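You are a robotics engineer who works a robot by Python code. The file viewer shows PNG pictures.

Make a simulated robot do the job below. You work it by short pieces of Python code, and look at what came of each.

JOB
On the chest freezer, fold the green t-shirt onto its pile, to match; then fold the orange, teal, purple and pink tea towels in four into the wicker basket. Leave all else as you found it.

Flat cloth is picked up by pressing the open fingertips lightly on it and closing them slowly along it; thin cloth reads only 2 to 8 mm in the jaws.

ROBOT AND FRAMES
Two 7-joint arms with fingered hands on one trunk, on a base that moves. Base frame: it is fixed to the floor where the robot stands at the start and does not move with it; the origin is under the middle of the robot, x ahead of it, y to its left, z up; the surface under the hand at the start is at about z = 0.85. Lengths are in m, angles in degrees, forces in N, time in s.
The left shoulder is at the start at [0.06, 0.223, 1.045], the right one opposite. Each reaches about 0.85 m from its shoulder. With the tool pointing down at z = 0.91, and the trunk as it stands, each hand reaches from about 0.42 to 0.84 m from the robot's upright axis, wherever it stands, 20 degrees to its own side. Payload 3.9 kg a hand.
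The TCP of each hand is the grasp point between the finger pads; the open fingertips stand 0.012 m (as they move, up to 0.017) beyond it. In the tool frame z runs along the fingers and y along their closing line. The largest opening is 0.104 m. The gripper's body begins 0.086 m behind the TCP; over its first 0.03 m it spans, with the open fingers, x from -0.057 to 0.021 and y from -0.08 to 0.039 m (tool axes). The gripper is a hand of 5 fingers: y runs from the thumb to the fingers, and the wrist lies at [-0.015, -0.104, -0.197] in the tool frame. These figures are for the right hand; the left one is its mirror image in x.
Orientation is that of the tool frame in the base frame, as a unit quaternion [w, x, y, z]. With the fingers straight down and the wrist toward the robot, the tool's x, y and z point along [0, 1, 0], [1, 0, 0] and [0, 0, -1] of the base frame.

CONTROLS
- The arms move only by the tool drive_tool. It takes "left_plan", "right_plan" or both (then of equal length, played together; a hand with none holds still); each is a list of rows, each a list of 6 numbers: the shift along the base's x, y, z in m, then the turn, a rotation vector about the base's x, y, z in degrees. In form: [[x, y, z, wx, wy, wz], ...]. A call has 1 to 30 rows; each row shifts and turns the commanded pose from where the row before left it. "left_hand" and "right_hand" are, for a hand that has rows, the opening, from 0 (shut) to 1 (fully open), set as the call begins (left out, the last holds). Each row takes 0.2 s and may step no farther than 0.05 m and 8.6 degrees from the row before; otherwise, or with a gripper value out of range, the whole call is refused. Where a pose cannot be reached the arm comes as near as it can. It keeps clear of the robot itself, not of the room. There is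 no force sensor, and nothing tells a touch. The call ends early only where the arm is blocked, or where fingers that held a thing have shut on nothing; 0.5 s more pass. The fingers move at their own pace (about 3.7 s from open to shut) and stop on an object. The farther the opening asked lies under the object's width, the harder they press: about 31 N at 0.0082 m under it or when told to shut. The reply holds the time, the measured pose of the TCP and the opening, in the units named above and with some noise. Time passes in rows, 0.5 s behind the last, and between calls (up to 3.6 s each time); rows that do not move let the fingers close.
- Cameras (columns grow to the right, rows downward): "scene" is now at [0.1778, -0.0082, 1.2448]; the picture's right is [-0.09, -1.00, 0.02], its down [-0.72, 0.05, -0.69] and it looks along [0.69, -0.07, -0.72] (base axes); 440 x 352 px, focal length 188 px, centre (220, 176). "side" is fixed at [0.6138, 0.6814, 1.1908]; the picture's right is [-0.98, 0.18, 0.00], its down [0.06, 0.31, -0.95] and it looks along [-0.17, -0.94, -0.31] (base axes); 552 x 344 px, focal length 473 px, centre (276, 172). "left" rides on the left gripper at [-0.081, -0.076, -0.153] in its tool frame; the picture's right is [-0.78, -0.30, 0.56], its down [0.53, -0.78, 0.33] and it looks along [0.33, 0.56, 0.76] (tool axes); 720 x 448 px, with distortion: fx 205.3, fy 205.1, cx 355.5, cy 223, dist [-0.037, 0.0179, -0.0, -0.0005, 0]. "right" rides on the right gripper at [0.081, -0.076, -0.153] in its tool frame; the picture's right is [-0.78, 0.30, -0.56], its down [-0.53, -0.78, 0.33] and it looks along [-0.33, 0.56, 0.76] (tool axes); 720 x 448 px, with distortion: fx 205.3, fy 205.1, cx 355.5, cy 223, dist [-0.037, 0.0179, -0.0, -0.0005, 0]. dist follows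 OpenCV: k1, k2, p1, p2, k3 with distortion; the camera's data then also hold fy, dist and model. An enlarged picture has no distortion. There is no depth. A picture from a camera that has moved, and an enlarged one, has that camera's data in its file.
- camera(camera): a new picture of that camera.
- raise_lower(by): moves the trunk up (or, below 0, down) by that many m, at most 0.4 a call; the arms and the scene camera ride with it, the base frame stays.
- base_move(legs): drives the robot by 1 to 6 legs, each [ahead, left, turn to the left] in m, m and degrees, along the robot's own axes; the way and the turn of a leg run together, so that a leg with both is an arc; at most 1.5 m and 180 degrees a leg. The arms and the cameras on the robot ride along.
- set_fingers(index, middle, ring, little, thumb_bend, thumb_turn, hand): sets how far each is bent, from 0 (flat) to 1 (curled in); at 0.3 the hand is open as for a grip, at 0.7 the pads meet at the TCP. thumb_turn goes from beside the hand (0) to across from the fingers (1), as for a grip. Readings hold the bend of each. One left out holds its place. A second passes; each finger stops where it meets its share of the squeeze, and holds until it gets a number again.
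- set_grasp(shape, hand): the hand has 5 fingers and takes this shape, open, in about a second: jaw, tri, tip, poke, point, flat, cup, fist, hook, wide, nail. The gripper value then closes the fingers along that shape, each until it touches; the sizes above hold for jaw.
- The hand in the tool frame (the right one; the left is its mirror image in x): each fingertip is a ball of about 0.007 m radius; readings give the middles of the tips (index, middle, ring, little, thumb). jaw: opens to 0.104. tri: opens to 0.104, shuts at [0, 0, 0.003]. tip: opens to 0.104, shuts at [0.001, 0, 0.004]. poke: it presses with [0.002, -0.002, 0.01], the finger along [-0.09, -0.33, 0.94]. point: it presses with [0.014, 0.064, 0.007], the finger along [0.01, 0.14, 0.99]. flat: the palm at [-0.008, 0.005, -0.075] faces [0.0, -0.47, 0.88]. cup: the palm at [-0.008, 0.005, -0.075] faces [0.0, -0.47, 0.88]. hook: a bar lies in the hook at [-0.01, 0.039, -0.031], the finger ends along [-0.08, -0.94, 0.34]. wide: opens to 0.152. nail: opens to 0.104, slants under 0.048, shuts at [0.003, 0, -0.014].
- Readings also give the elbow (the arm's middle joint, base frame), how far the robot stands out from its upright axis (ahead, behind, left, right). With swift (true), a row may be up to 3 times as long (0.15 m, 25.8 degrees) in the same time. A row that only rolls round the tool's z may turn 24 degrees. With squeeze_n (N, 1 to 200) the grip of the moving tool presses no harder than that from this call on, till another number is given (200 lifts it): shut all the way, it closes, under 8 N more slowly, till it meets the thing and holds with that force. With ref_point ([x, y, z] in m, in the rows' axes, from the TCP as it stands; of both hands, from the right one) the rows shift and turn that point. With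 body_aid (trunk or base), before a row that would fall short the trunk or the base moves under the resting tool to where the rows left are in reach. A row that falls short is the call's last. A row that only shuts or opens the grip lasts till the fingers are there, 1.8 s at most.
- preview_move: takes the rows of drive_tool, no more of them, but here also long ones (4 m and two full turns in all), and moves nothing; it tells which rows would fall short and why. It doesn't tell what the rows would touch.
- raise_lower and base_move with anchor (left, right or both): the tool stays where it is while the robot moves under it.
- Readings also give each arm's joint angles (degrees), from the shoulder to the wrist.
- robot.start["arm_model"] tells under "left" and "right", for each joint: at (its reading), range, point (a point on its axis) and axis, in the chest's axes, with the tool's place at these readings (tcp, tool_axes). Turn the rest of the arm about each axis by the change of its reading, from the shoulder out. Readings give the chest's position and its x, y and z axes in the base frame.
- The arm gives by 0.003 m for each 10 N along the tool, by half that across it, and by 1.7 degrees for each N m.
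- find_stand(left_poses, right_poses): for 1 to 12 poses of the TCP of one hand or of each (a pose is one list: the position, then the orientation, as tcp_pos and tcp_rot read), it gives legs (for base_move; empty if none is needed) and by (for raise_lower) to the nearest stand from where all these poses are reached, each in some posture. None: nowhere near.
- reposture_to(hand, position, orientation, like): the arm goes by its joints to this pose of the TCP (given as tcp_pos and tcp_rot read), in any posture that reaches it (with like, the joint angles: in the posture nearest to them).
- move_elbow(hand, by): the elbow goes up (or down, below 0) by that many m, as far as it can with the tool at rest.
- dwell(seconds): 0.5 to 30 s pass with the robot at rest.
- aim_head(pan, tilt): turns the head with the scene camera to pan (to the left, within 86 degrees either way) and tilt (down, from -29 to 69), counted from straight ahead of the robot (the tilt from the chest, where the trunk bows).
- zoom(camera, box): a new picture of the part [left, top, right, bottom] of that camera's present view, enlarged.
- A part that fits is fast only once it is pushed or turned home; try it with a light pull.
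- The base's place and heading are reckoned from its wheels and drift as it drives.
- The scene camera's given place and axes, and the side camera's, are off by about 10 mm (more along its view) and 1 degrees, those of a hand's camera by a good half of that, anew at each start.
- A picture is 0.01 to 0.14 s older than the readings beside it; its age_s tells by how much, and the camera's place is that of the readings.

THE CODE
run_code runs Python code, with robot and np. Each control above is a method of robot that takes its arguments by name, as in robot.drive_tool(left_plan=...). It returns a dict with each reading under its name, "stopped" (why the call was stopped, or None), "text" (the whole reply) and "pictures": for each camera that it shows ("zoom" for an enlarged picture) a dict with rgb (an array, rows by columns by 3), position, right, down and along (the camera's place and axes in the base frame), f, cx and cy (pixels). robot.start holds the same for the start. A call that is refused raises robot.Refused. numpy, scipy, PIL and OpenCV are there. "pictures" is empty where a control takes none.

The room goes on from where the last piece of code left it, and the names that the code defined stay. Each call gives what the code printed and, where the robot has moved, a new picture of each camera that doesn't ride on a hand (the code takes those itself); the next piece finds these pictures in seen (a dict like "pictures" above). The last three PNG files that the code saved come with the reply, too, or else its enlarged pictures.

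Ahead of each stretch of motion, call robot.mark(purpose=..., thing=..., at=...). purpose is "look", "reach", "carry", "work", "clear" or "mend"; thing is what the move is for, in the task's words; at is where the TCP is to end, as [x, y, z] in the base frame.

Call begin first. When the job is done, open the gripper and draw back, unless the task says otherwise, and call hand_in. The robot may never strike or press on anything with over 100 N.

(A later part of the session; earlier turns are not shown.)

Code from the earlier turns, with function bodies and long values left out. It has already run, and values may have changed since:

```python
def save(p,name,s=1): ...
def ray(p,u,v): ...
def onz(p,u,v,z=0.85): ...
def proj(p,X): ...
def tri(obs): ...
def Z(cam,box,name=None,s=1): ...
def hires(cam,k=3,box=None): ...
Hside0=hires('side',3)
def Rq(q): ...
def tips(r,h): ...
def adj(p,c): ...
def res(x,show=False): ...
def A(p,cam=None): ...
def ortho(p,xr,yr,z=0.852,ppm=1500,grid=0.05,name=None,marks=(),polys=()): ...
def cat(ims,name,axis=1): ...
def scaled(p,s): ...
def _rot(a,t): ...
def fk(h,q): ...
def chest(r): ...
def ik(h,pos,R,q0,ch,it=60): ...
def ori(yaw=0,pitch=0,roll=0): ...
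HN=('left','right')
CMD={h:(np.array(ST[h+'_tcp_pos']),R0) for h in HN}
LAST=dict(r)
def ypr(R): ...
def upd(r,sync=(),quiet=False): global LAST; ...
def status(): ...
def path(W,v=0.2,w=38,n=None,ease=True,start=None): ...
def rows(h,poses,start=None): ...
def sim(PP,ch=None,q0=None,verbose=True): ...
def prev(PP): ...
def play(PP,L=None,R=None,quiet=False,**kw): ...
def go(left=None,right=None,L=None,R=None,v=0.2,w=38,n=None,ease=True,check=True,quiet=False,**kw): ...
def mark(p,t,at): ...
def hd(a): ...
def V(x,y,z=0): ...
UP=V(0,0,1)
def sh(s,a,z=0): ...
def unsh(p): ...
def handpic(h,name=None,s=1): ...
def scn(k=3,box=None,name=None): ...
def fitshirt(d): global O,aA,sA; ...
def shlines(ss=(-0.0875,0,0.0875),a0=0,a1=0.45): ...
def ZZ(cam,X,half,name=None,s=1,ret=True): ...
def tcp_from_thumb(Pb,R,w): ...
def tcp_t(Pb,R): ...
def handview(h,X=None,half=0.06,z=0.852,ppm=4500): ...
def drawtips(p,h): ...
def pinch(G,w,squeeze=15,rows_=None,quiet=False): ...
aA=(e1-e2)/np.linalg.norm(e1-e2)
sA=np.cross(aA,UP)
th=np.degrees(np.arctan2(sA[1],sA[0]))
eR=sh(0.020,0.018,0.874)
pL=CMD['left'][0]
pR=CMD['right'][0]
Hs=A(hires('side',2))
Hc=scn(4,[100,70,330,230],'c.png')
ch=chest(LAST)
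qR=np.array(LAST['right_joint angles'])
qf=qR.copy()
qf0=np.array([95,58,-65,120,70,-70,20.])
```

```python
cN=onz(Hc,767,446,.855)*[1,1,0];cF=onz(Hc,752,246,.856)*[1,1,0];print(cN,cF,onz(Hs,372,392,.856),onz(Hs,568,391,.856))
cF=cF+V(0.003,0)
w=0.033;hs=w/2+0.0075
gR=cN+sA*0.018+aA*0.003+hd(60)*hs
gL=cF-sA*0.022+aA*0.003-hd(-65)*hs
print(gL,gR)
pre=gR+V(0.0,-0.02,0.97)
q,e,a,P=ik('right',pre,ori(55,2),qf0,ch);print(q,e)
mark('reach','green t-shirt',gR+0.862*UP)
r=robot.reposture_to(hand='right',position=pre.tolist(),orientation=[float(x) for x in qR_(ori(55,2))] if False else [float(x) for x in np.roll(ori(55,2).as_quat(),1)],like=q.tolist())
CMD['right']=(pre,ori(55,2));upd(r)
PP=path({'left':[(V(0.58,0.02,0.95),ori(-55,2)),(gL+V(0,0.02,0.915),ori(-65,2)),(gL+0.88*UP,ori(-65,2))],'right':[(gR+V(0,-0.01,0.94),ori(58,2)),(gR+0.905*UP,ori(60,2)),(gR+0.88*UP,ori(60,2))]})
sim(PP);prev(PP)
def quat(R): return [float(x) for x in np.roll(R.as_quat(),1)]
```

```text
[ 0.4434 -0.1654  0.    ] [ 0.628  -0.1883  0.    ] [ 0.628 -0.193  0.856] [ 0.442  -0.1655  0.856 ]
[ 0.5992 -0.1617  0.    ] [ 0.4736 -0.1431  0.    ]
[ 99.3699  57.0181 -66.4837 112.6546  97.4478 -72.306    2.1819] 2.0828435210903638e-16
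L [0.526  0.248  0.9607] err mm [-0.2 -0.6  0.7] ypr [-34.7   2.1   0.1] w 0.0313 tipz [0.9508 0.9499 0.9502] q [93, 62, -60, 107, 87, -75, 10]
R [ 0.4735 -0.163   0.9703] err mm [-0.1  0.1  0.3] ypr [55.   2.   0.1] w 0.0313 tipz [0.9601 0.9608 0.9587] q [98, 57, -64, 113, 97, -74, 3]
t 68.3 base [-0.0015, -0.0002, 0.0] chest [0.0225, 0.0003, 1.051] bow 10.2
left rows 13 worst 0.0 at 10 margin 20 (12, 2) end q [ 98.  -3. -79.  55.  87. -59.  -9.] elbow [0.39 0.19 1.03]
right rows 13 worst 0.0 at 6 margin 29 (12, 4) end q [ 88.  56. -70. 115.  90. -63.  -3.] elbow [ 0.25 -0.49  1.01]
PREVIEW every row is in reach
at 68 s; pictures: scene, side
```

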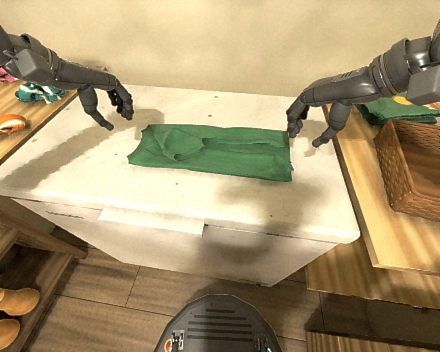

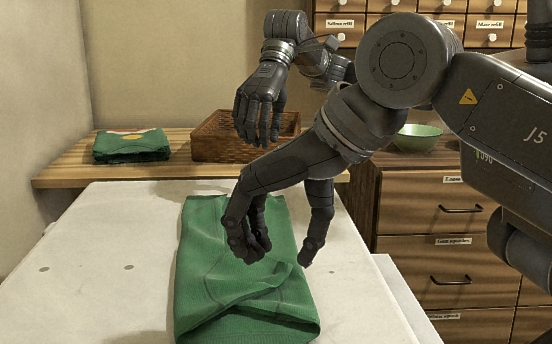

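```python
def handspheres(h,p,R,w=0.02):
    s=w/2+0.0075;L=[]
    def seg(a,b,r0,r1,n=4):
        for t in np.linspace(0,1,n): L.append(np.r_[np.array(a)*(1-t)+np.array(b)*t,r0*(1-t)+r1*t])
    for x in (0.008,-0.011,-0.029,-0.045):
        seg((x,s,0.003),(x,0.03+s*.55,-0.04),.008,.009,3);seg((x,0.03+s*.55,-0.04),(x,0.025,-0.088),.009,.012,3)
    seg((0,-s,0.003),(0,-0.025-s*.45,-0.035),.009,.011,3);seg((0,-0.025-s*.45,-0.035),(0,-0.035,-0.09),.012,.018,3)
    for x in (0.003,-0.037): seg((x,0.02,-0.095),(x*.6-.006,-0.04,-0.14),.017,.025)
    seg((-.015,-0.055,-0.15),(-.015,-0.104,-0.197),.04,.045,3);seg((-.015,-0.104,-0.197),(-.015,-0.13,-0.235),.045,.05,2)
    seg((.02,-0.076,-0.16),(.07,-0.076,-0.16),.01,.01);L.append([0.083,-0.08,-0.16,.023])
    L=np.array(L)
    if h=='left': L[:,0]*=-1
    return p+R.apply(L[:,:3]),L[:,3]
def clear2(a,b):
    A_,ra=handspheres('left',*a);B_,rb=handspheres('right',*b)
    return (np.linalg.norm(A_[:,None]-B_[None],axis=2)-ra[:,None]-rb[None]).min()
def clearPP(PP):
    n=len(next(iter(PP.values())));g=lambda h,i:PP[h][i] if h in PP else CMD[h]
    c=[clear2(g('left',i),g('right',i)) for i in range(n)];print('hand-hand clearance',round(min(c),3),'at',int(np.argmin(c)));return min(c)
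for yl in (-65,-75,-85):
    for yr in (45,60,75):
        gR=cN+sA*0.018+aA*0.003+hd(yr)*hs;gL=cF-sA*0.022+aA*0.003-hd(yl)*hs
        print(yl,yr,round(clear2((gL,ori(yl,2)),(gR,ori(yr,2))),3),round(clear2((gL,ori(yl,20)),(gR,ori(yr,-10))),3),end=' | ')
    print(ik('left',gL+0.862*UP,ori(yl,2),LAST['left_joint angles'],ch)[:3])
yl,yr=-80,68
gR=cN+sA*0.018+aA*0.003+hd(yr)*hs;gL=cF-sA*0.022+aA*0.003-hd(yl)*hs
PP=path({'left':[(V(0.60,0.02,0.95),ori(-65,2)),(gL+V(0,0.02,0.915),ori(yl,2)),(gL+0.88*UP,ori(yl,2))],'right':[(gR+V(0,-0.01,0.92),ori(62,2)),(gR+0.895*UP,ori(yr,2)),(gR+0.88*UP,ori(yr,2))]})
sim(PP);ok=prev(PP);c=clearPP(PP)
if ok and c>0.015:
    play(PP)
    cat([handview('left'),handview('right')],'a.png');_=scn(3,None,'b.png')
```

```text
-65 45 0.015 0.018 | -65 60 0.014 0.009 | -65 75 0.015 0.002 | (array([ 95.3418,  -2.8766, -78.4267,  55.1772,  85.3236, -58.3512,  -9.4125]), np.float64(1.9675159943996247e-16), np.float64(1.66766787017143e-14))
-75 45 0.031 0.031 | -75 60 0.03 0.023 | -75 75 0.029 0.021 | (array([ 95.9034,  -5.4557, -77.6502,  46.4795,  95.3422, -60.9825, -27.7207]), np.float64(3.1401849173675503e-16), np.float64(1.934640616028287e-14))
-85 45 0.045 0.037 | -85 60 0.045 0.043 | -85 75 0.041 0.045 | (array([ 97.3643, -10.5129, -77.7298,  33.1835, 105.2996, -66.3379, -46.8228]), np.float64(3.9569951286131534e-16), np.float64(2.047062930549659e-14))
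left rows 13 worst 0.0 at 10 margin 15 (12, 2) end q [ 98.  -8. -77.  40. 101. -65. -36.] elbow [0.38 0.16 1.04]
right rows 13 worst 0.0 at 1 margin 30 (4, 4) end q [ 86.  55. -67. 112.  96. -66. -14.] elbow [ 0.26 -0.48  1.  ]
PREVIEW every row is in reach
hand-hand clearance 0.039 at 12
INFO: ["left joints allow a turn about the tool's z of: [10.0, -100.0]", "right joints allow a turn about the tool's z of: [170.0, -110.0]"]
L [ 0.6049 -0.1598  0.88  ] err mm [-0.3  0.   0. ] ypr [-79.9   2.   -0.1] w 0.0313 tipz [0.8701 0.8692 0.8696] q [99, -7, -79, 42, 102, -64, -36]
R [ 0.4707 -0.1421  0.88  ] err mm [ 0.2 -0.4 -0. ] ypr [68.1  2.   0.3] w 0.0313 tipz [0.8698 0.8705 0.8684] q [86, 55, -67, 112, 96, -66, -13]
t 72.1 base [-0.0015, -0.0002, 0.0] chest [0.0231, -0.0018, 1.052] bow 10.1
at 72 s; pictures: scene, side, a.png, b.png
```

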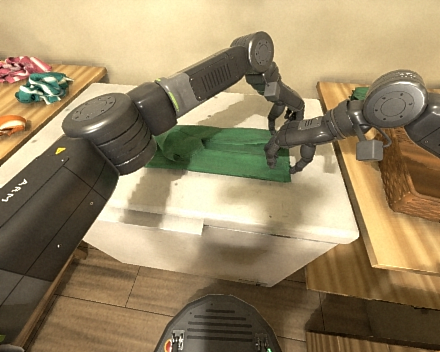

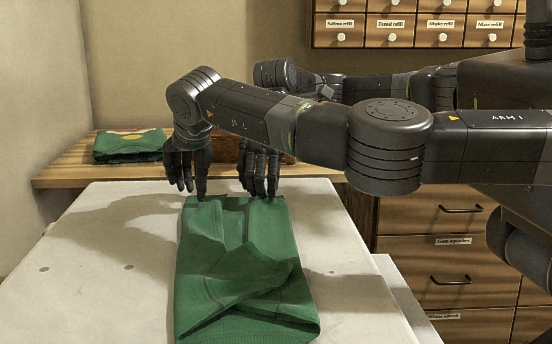

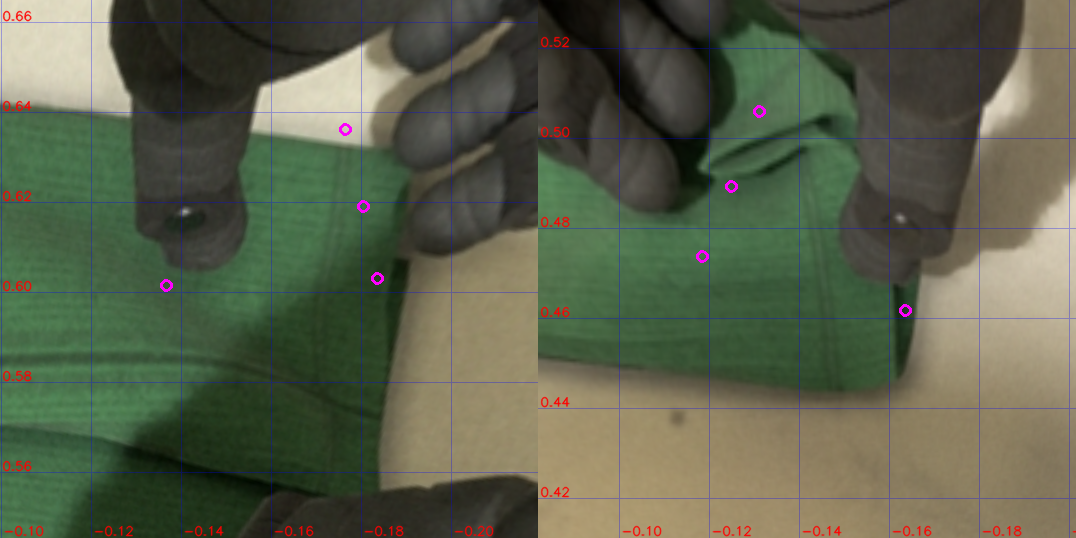

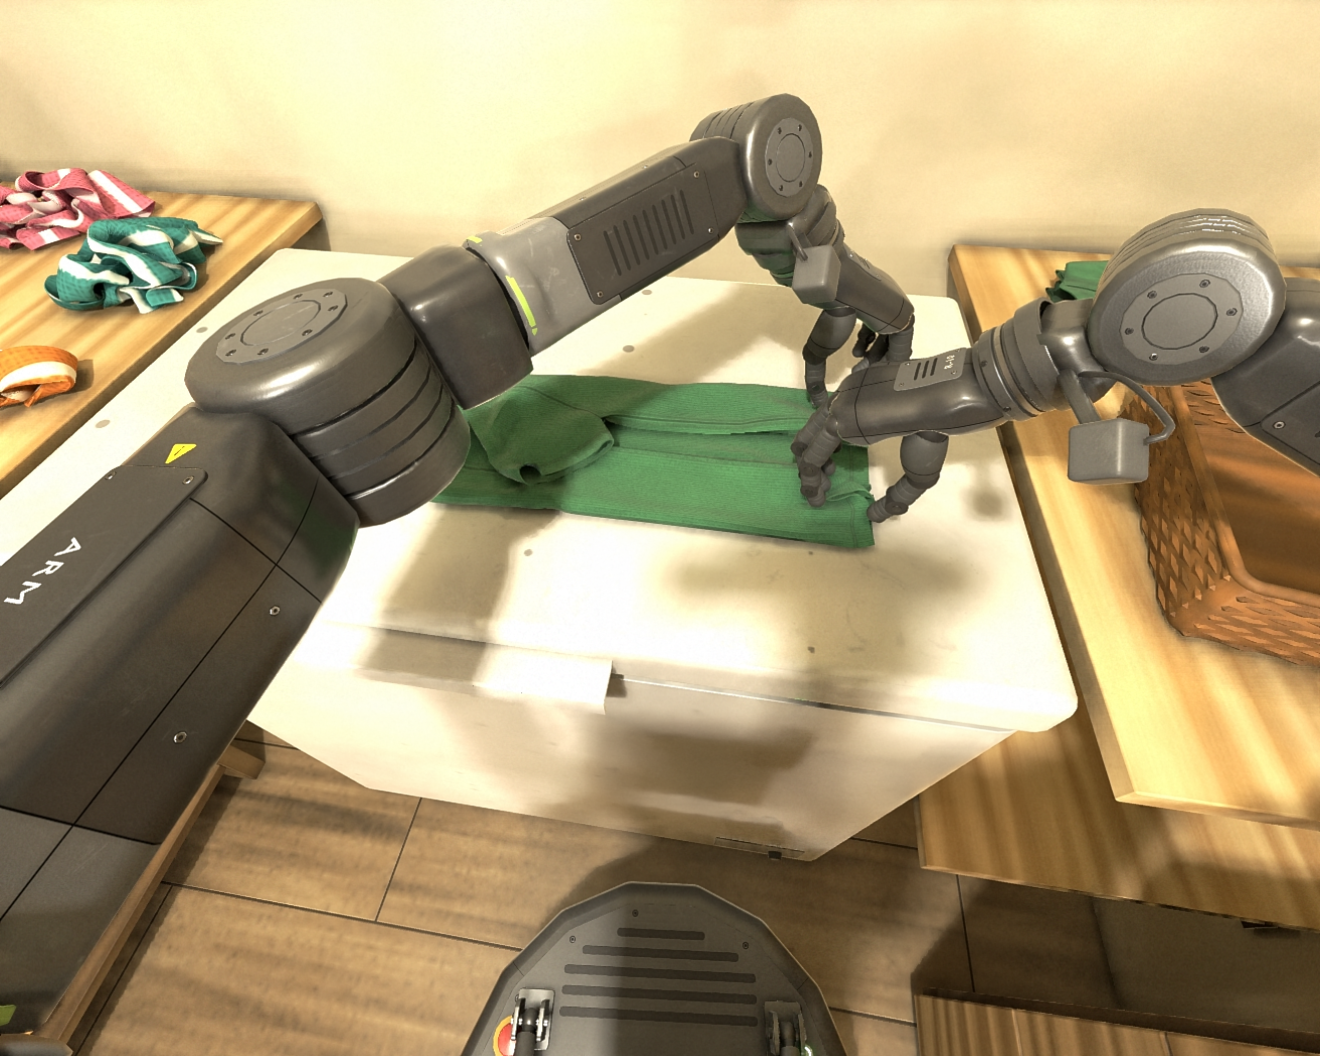

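```python
gL=V(0.606,-0.165,0.8605);gR=V(0.472,-0.1435,0.8605)
go(left=[(gL,None)],right=[(gR,None)],n=3,check=False)
mark('work','green t-shirt',sh(0.07,0.19,1.03))
pinch({'left':-hd(yl)*0.016,'right':hd(yr)*0.019},0.032,squeeze=25)
for h in HN: print(np.array(LAST[h+'_fingertips'])[[0,1,4]])
cat([handpic('left')['rgb'],handpic('right')['rgb']],'a.png')
uL=unsh(CMD['left'][0]);uR=unsh(CMD['right'][0]);print(uL,uR)
PP=path({'left':[(sh(uL[0],0.055,0.895),ori(yl,4)),(sh(uL[0],0.10,0.97),ori(yl,9)),(sh(uL[0]-.003,0.19,1.035),ori(yl,15))],
         'right':[(sh(uR[0],0.058,0.895),ori(yr,2)),(sh(uR[0],0.103,0.97),ori(yr+2,0)),(sh(uR[0],0.193,1.035),ori(yr+4,-4))]},v=0.1)
sim(PP);ok=prev(PP);c=clearPP(PP)
if ok: play(PP)
Hs=A(hires('side',2));save(Hs,'b.png')
Hc=scn(3,[70,30,350,230],'c.png')
```

```text
INFO: ["left joints allow a turn about the tool's z of: [10.0, -100.0]", "right joints allow a turn about the tool's z of: [170.0, -110.0]"]
L [ 0.6052 -0.1653  0.8653] err mm [-0.8 -0.3  4.8] ypr [-80.    1.7  -0. ] w 0.0319 tipz [0.8553 0.8544 0.8551] q [99, -8, -83, 39, 106, -62, -38]
R [ 0.4723 -0.1428  0.864 ] err mm [0.3 0.7 3.5] ypr [68.2  2.4  0.1] w 0.0316 tipz [0.8536 0.8549 0.8522] q [84, 55, -67, 112, 94, -64, -15]
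t 73.3 base [-0.0015, -0.0002, 0.0] chest [0.0213, -0.0011, 1.0517] bow 10.0
INFO: ["left joints allow a turn about the tool's z of: [10.0, -90.0]", "right joints allow a turn about the tool's z of: [170.0, -100.0]"]
L [ 0.6021 -0.1503  0.8652] err mm [-1.1 -1.1  4.7] ypr [-80.    2.   -0.1] w 0.0 tipz [0.8532 0.8545 0.8544] q [99, -4, -83, 46, 106, -61, -36]
R [ 0.4799 -0.1258  0.8642] err mm [0.8 0.1 3.7] ypr [68.2  2.2 -0. ] w 0.0 tipz [0.8529 0.8547 0.8535] q [84, 52, -68, 111, 93, -64, -13]
t 75.4 base [-0.0015, -0.0002, 0.0] chest [0.0215, -0.0013, 1.0515] bow 10.1
[[-0.0066  0.0053  0.0052]
 [ 0.0125  0.0016  0.0037]
 [ 0.0009 -0.0081  0.0035]]
[[ 0.0064  0.0024  0.0044]
 [-0.0102  0.0043  0.0027]
 [-0.0014 -0.0097  0.0033]]
[0.0702 0.0401] [-0.0554  0.0529]
left rows 13 worst 0.0 at 8 margin 19 (0, 2) end q [100.  17. -56.  59. 104. -78. -37.] elbow [0.38 0.3  1.06]
right rows 13 worst 0.0 at 7 margin 34 (0, 4) end q [114.  22. -75.  87. 105. -78.  -3.] elbow [ 0.36 -0.33  1.13]
PREVIEW every row is in reach
hand-hand clearance 0.034 at 0
INFO: ["left joints allow a turn about the tool's z of: [30.0, -100.0]", "right joints allow a turn about the tool's z of: [150.0, -70.0]"]
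L [ 0.6118 -0.001   1.0352] err mm [-1.  -1.4  0.2] ypr [-79.9  15.   -0.2] w 0.0 tipz [1.0246 1.025  1.0236] q [106, 20, -69, 61, 116, -71, -38]
R [0.4913 0.0135 1.0352] err mm [ 0.4 -0.2  0.2] ypr [72.  -3.7 -0. ] w 0.0 tipz [1.0236 1.0242 1.0262] q [110, 22, -68, 88, 100, -83, -1]
t 79.7 base [-0.0015, -0.0002, 0.0] chest [0.0233, -0.0, 1.0523] bow 10.1
at 80 s; pictures: scene, side, a.png, b.png, c.png
```

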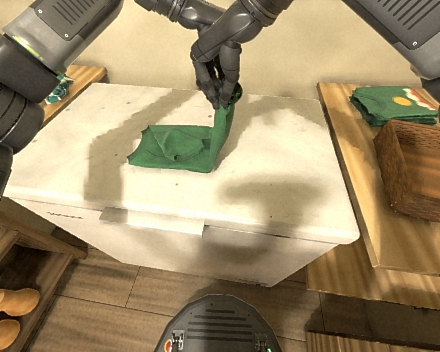

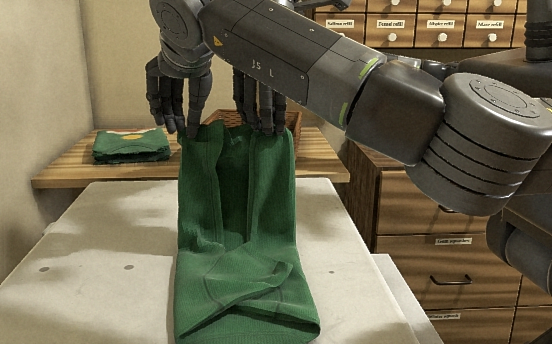

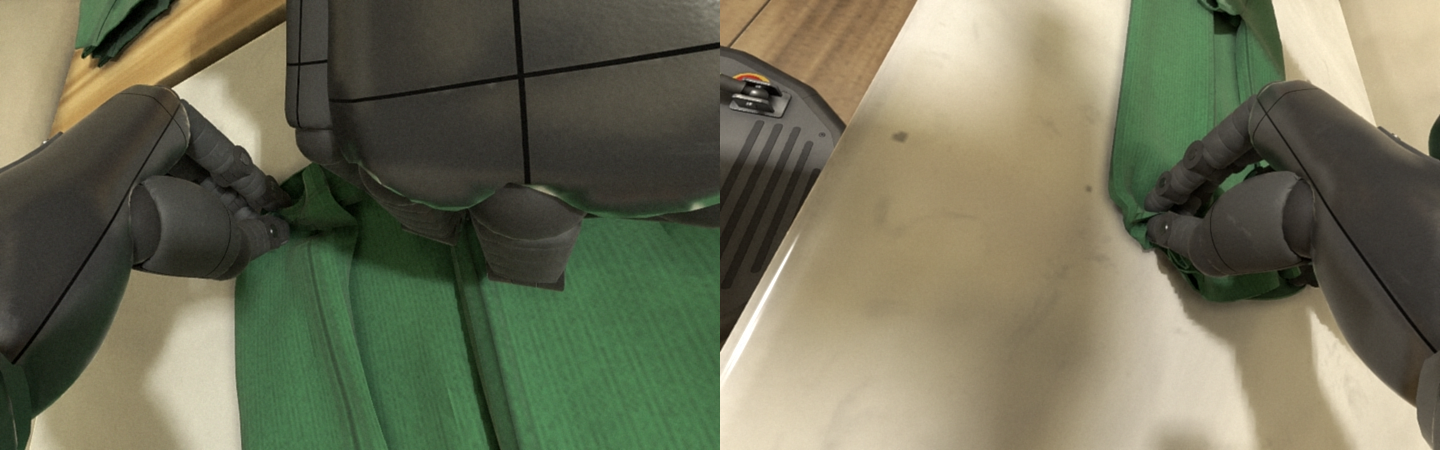

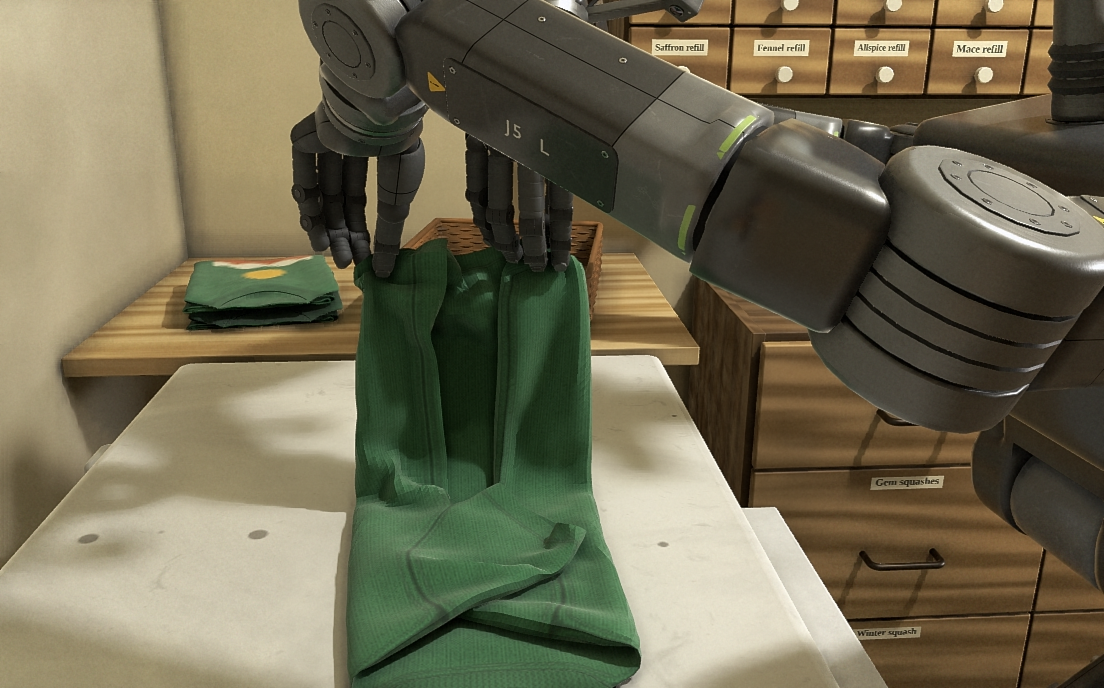

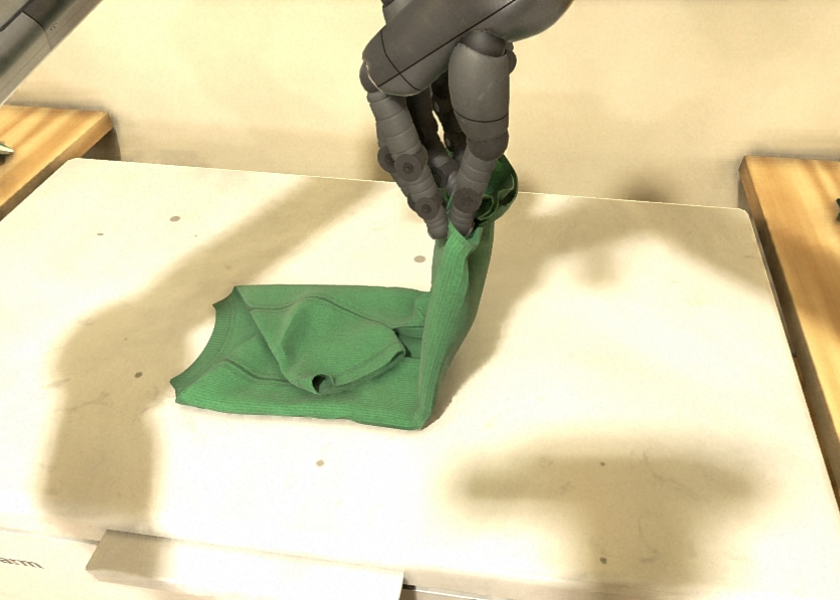

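```python
eL=sh(0.074,0.412,0.888);eR=sh(-0.062,0.415,0.888)
mark('work','green t-shirt',eL)
PP=path({'left':[(sh(0.072,0.27,1.03),ori(yl,18)),(sh(0.074,0.365,0.955),ori(yl,22)),(eL,ori(yl,25))],
         'right':[(sh(-0.060,0.273,1.03),ori(72,-3)),(sh(-0.062,0.368,0.955),ori(70,-2)),(eR,ori(68,0))]},v=0.1)
sim(PP);ok=prev(PP);c=clearPP(PP)
if ok and c>0.015: 
    play(PP)
    Hs=A(hires('side',2));save(Hs,'b.png')
    Hc=scn(3,[70,30,350,230],'c.png')
    cat([handpic('left')['rgb'],handpic('right')['rgb']],'a.png')
```

```text
left rows 16 worst 0.0 at 2 margin 30 (15, 6) end q [ 79.  35. -42.  50. 113. -85. -72.] elbow [0.33 0.4  0.96]
right rows 16 worst 0.0 at 8 margin 14 (15, 2) end q [103.  -9. -87.  66.  87. -57.   8.] elbow [ 0.38 -0.15  1.06]
PREVIEW every row is in reach
hand-hand clearance 0.037 at 0
INFO: ["left joints allow a turn about the tool's z of: [20.0, -210.0]", "right joints allow a turn about the tool's z of: [60.0, -40.0]"]
L [0.6381 0.2202 0.8879] err mm [-0.2 -0.9 -0.1] ypr [-79.9  24.8  -0.3] w 0.0 tipz [0.8784 0.8781 0.8754] q [86, 39, -60, 51, 127, -79, -74]
R [0.5031 0.2358 0.8876] err mm [ 0.1  0.3 -0.4] ypr [68.  -0.2 -0. ] w 0.0 tipz [0.8761 0.8769 0.8781] q [105, -8, -88, 67, 88, -56, 9]
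t 84.0 base [-0.0015, -0.0002, 0.0] chest [0.0238, 0.0022, 1.0509] bow 10.2
at 87 s; pictures: scene, side, b.png, c.png, a.png
```

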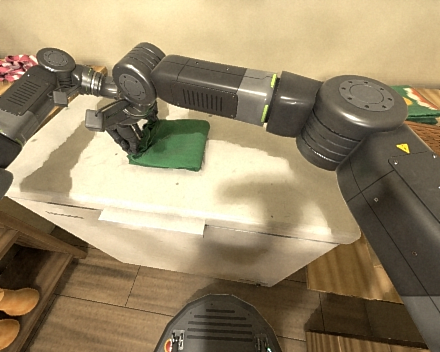

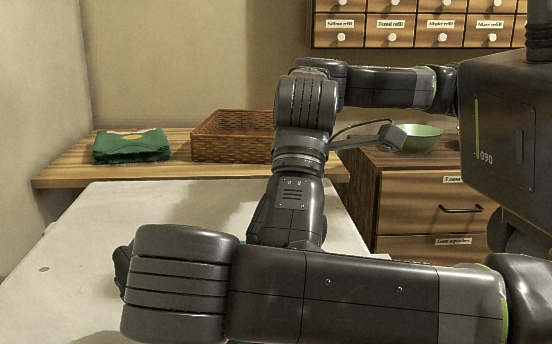

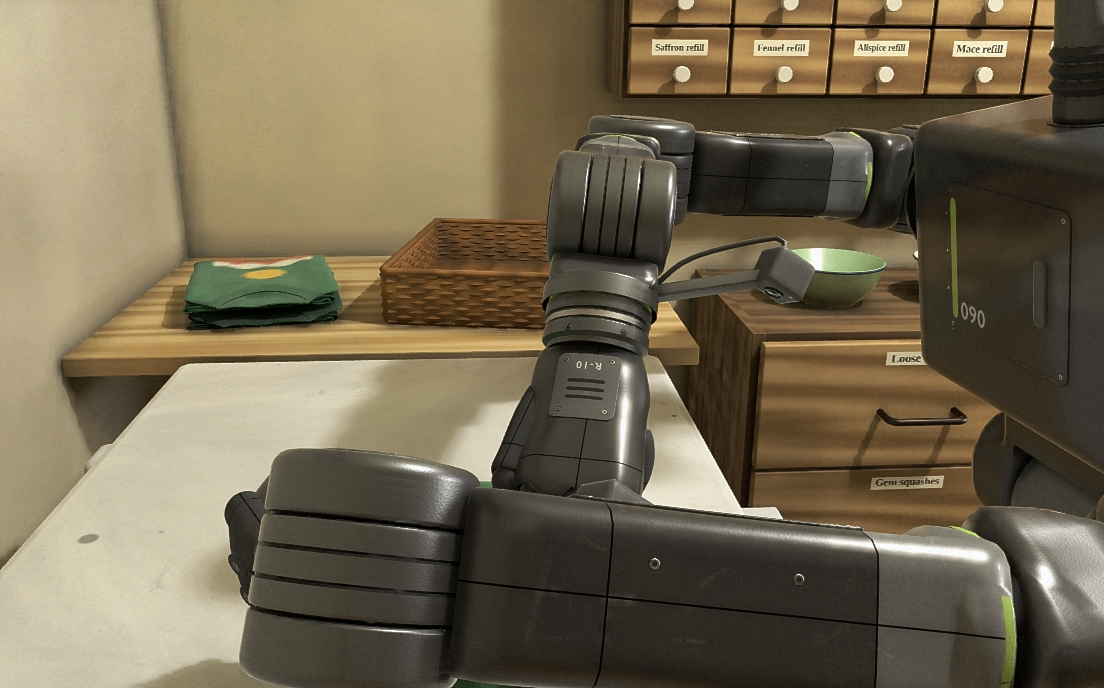

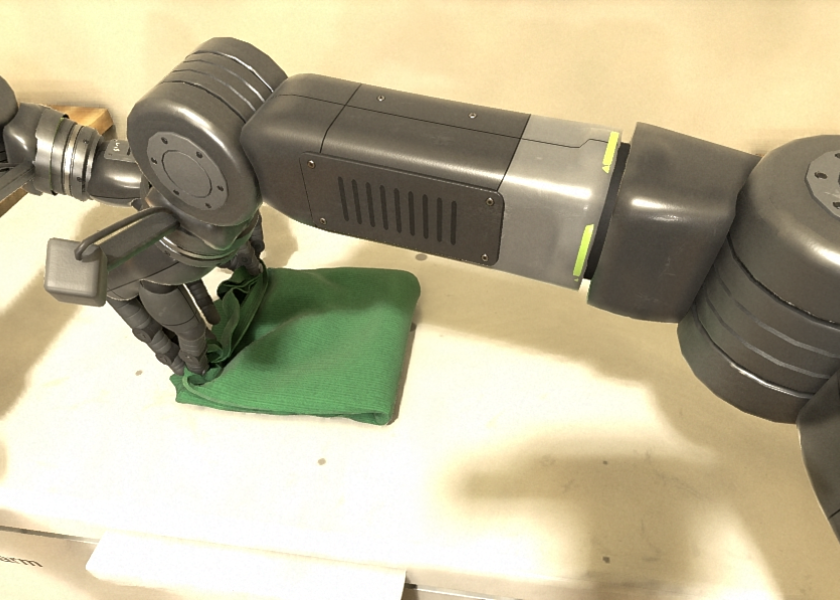

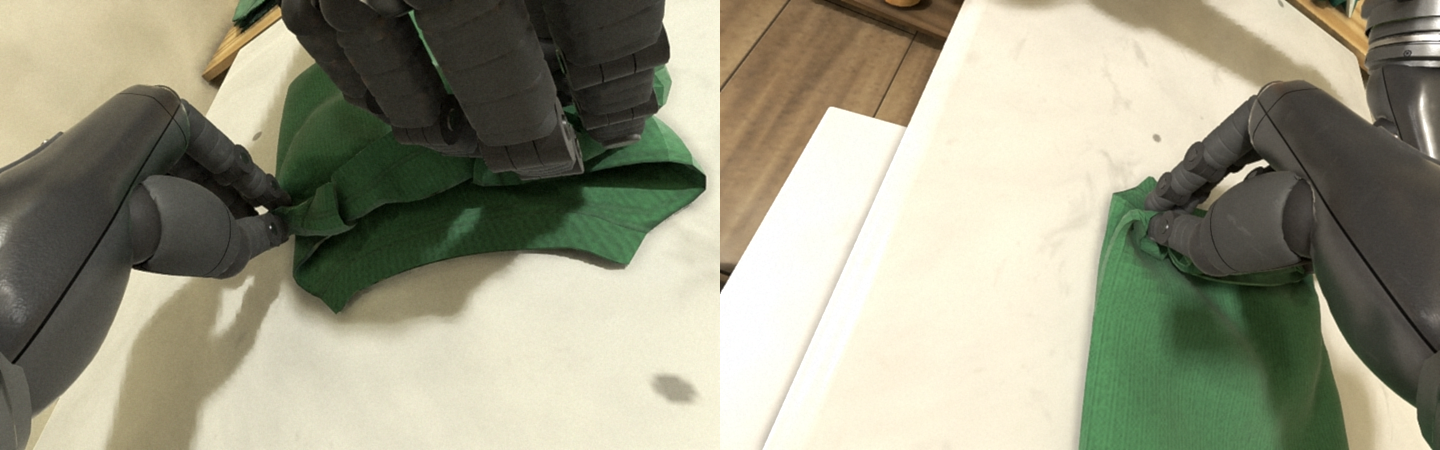

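```python
for uv in [(391,415),(404,345),(420,280)]: print('fold',unsh(onz(Hc,*uv,0.864)))
pl=handpic('left');pr=handpic('right')
print('neck',unsh(onz(pl,337,313,.853)),unsh(onz(pl,626,268,.853)),unsh(onz(pr,1152-720,177,.853)))
_=ZZ('scene',sh(0,0.39,0.88),0.07,'a.png',2)
```

```text
fold [-0.0816  0.238 ]
fold [0.0015 0.2416]
fold [0.0966 0.2418]
neck [0.0516 0.4501] [-0.0529  0.4488] [-0.0517  0.4508]
at 87 s; pictures: a.png
```

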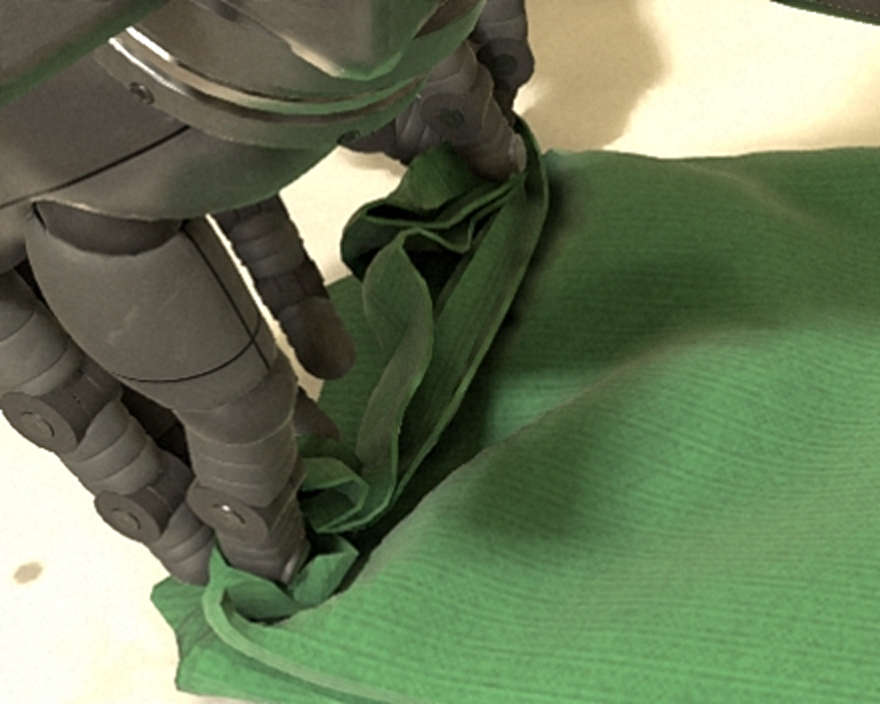

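```python
eL=sh(0.075,0.399,0.883);eR=sh(-0.064,0.401,0.883)
go(left=[(eL,ori(yl,22))],right=[(eR,ori(68,-2))],v=0.04,quiet=True)
mark('clear','green t-shirt',sh(0.10,0.53,0.96))
PP=path({'left':[(eL+aA*0.006,ori(yl,20)),(eL+aA*0.035-sA*0.006-0.002*UP,ori(yl,14)),(eL+aA*0.07-sA*0.004+0.004*UP,ori(-75,8)),(sh(0.08,0.55,0.95),ori(-55,4))],
         'right':[(eR+aA*0.01,ori(68,-3)),(eR+aA*0.04+sA*0.008-0.002*UP,ori(66,-3)),(eR+aA*0.07+sA*0.008+0.004*UP,ori(62,0)),(sh(-0.055,0.47,0.95),ori(55,2))]},v=0.07,w=30)
sim(PP);ok=prev(PP);c=clearPP(PP)
if ok and c>0.012:
    play(PP,L=0.25,R=0.25)
    cat([handpic('left')['rgb'],handpic('right')['rgb']],'a.png')
    _=ZZ('scene',sh(0,0.35,0.87),0.11,'b.png',2)
```

```text
INFO: ["left joints allow a turn about the tool's z of: [30.0, -210.0]", "right joints allow a turn about the tool's z of: [60.0, -50.0]"]
left rows 14 worst 0.0 at 8 margin 30 (3, 6) end q [101.  44. -66.  45. 106. -83. -53.] elbow [0.31 0.44 1.05]
right rows 14 worst 0.0 at 12 margin 2 (5, 2) end q [113. -20. -89.  52.  89. -58.  21.] elbow [ 0.35 -0.09  1.11]
PREVIEW every row is in reach
hand-hand clearance 0.028 at 4
INFO: ["left joints allow a turn about the tool's z of: [10.0, -160.0]", "right joints allow a turn about the tool's z of: [10.0, -20.0]"]
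L [0.655  0.3569 0.9506] err mm [-0.9 -1.2  0.6] ypr [-55.1   4.1   0. ] w 0.0275 tipz [0.9408 0.9414 0.9385] q [102, 45, -70, 47, 109, -82, -53]
R [0.5137 0.2898 0.9495] err mm [-0.9  0.1 -0.5] ypr [55.2  1.8  0.1] w 0.0264 tipz [0.9394 0.939  0.9387] q [112, -20, -86, 53, 86, -60, 21]
t 92.0 base [-0.0015, -0.0002, 0.0] chest [0.0237, 0.0029, 1.0509] bow 10.2
at 92 s; pictures: scene, side, a.png, b.png
```

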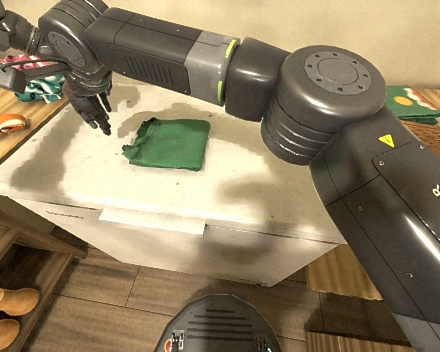

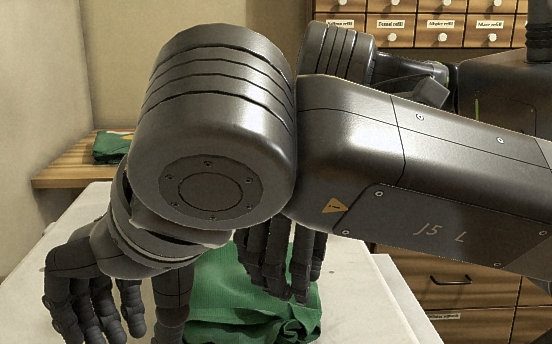

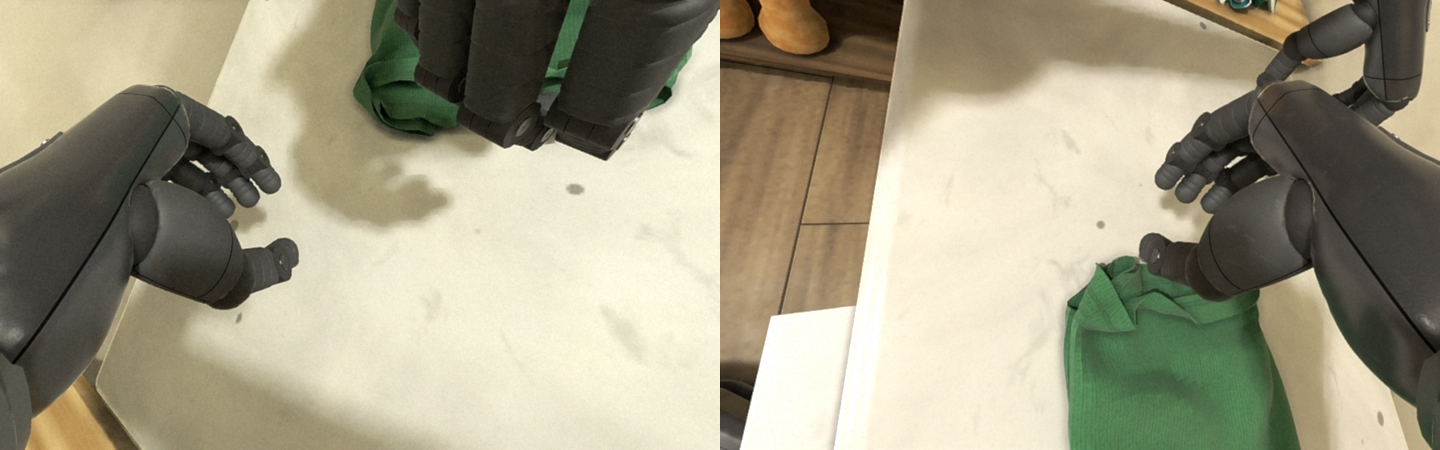

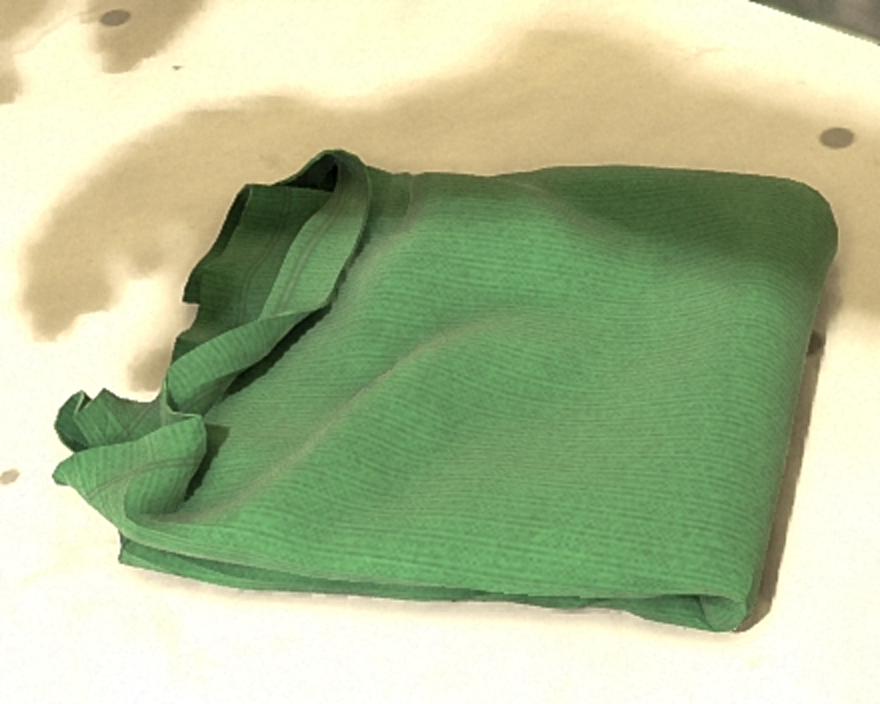

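```python
p1=ZZ('scene',sh(0,0.35,0.87),0.11)
pr=ZZ('right',sh(0,0.40,0.87),0.08,'b.png',1.5)
_=ortho(p1,(0.44,0.70),(0.02,0.32),0.868,3200,0.02,'a.png',polys=[[sh(-.081,.225),sh(.092,.225),sh(.092,.45),sh(-.081,.45),sh(-.081,.225)]])
p2=ZZ('side',sh(0,0.38,0.87),0.06,'c.png',1.6)
```

```text
at 92 s; pictures: b.png, a.png, c.png
```

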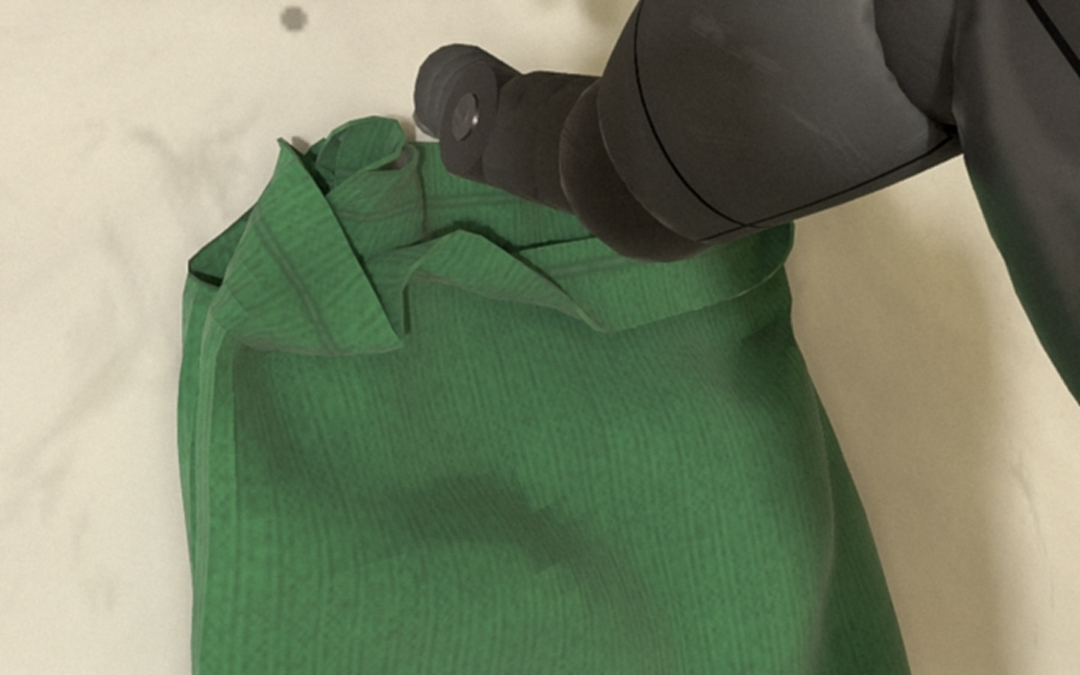

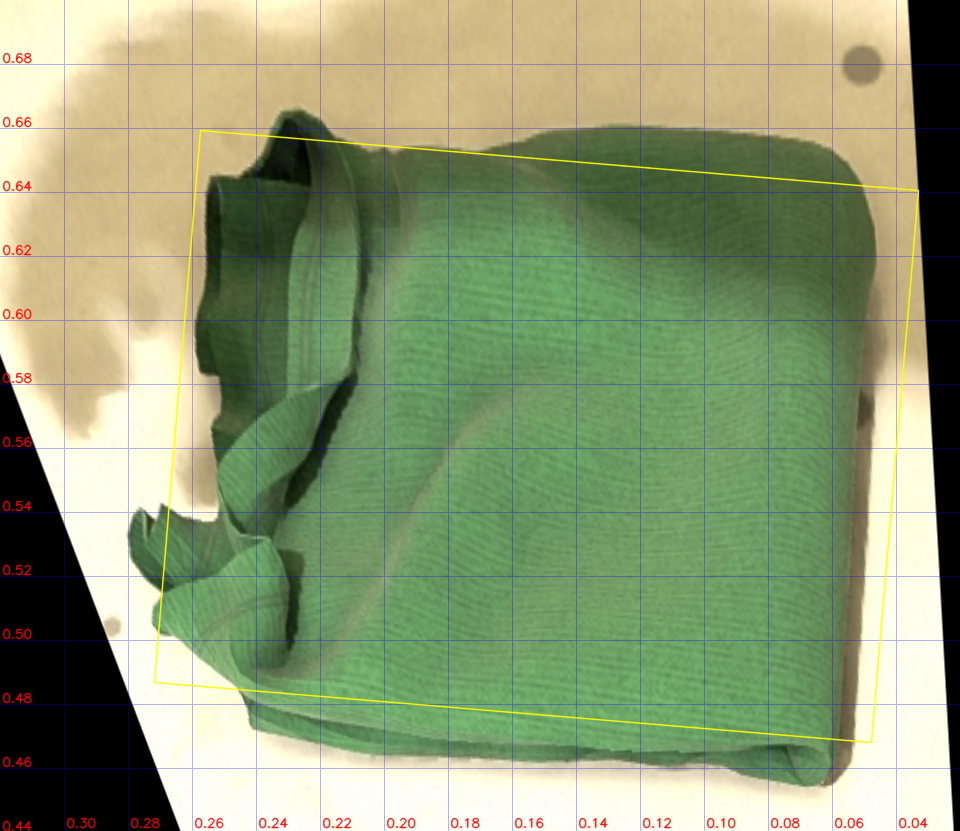

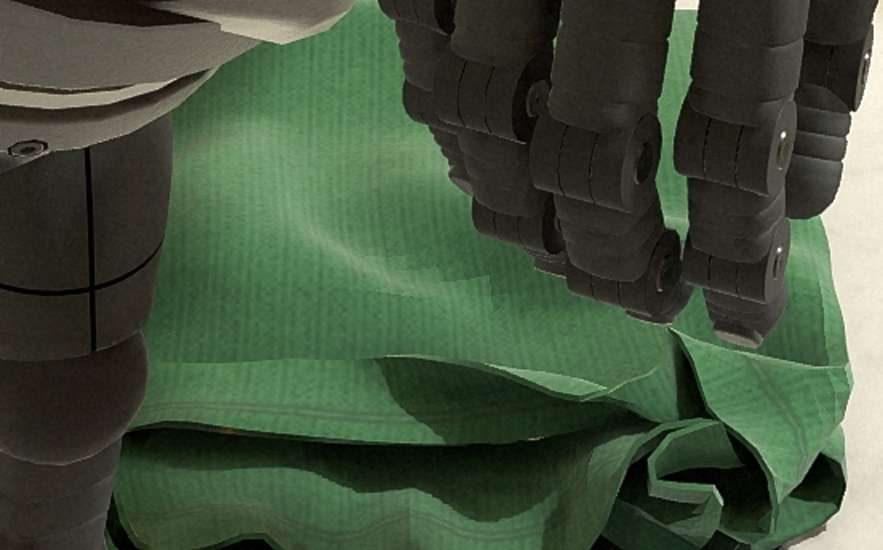

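```python
ch=chest(LAST);q0=LAST['right_joint angles']
for p,y,pt in [(V(0.636,0.145,0.867),-4,-9),(V(0.625,0.145,0.867),-4,-18),(V(0.625,0.145,0.867),8,-18),(V(0.53,0.13,1.06),-4,5),(V(0.65,-0.2,1.12),0,20),(V(0.83,-0.54,1.08),5,30),(V(0.83,-0.54,1.08),5,45),(V(0.80,-0.54,1.08),5,45),(V(0.80,-0.54,1.08),-10,40),(V(0.69,-0.55,0.905),5,35)]:
    q,e,a,P=ik('right',p,ori(y,pt),q0,ch);print(p,y,pt,q.round(),round(e,3),round(a,1),P[3],P[5]);q0=q
Hc=scn(3,None,'a.png')
```

```text
[0.636 0.145 0.867] -4 -9 [104. -20. -89.  33.  69. -77.  58.] 0.0 0.0 [ 0.3623 -0.0917  1.0643] [0.5629 0.135  1.0782]
[0.625 0.145 0.867] -4 -18 [105. -22. -90.  15.  79. -80.  47.] 0.054 4.7 [ 0.3565 -0.0794  1.0685] [0.6092 0.0866 1.0888]
[0.625 0.145 0.867] 8 -18 [105. -22. -90.  15.  82. -77.  34.] 0.042 3.7 [ 0.3565 -0.0794  1.0683] [0.6078 0.0887 1.0884]
[0.53 0.13 1.06] -4 5 [135.  -6. -95.  73.  84. -86.  83.] 0.0 0.0 [ 0.3296 -0.1685  1.2265] [0.4081 0.1235 1.2475]
[ 0.65 -0.2   1.12] 0 20 [124.  41. -83.  89.  65. -74.  49.] 0.0 0.0 [ 0.2977 -0.4221  1.1509] [ 0.4844 -0.2151  1.2697]
[ 0.83 -0.54  1.08] 5 30 [111.  30. -66.   3. 106. -46. -48.] 0.071 1.3 [ 0.3465 -0.3701  1.1081] [ 0.6018 -0.5264  1.1557]
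[ 0.83 -0.54  1.08] 5 45 [107.  31. -44.   3. 107. -39. -66.] 0.049 1.2 [ 0.3448 -0.3781  1.0949] [ 0.601  -0.5374  1.124 ]
[ 0.8  -0.54  1.08] 5 45 [112.  31. -35.   3.  98. -42. -71.] 0.061 7.6 [ 0.3366 -0.3817  1.1221] [ 0.5886 -0.5419  1.1739]
[ 0.8  -0.54  1.08] -10 40 [117.  26. -44.   3.  83. -32. -48.] 0.104 12.1 [ 0.3458 -0.3498  1.1452] [ 0.607  -0.4837  1.2204]
[ 0.69  -0.55   0.905] 5 35 [ 169.   13.   -5.    3.   83.  -89. -171.] 0.929 161.9 [ 0.1579 -0.29    1.3509] [ 0.2682 -0.3563  1.6252]
at 92 s; pictures: a.png
```

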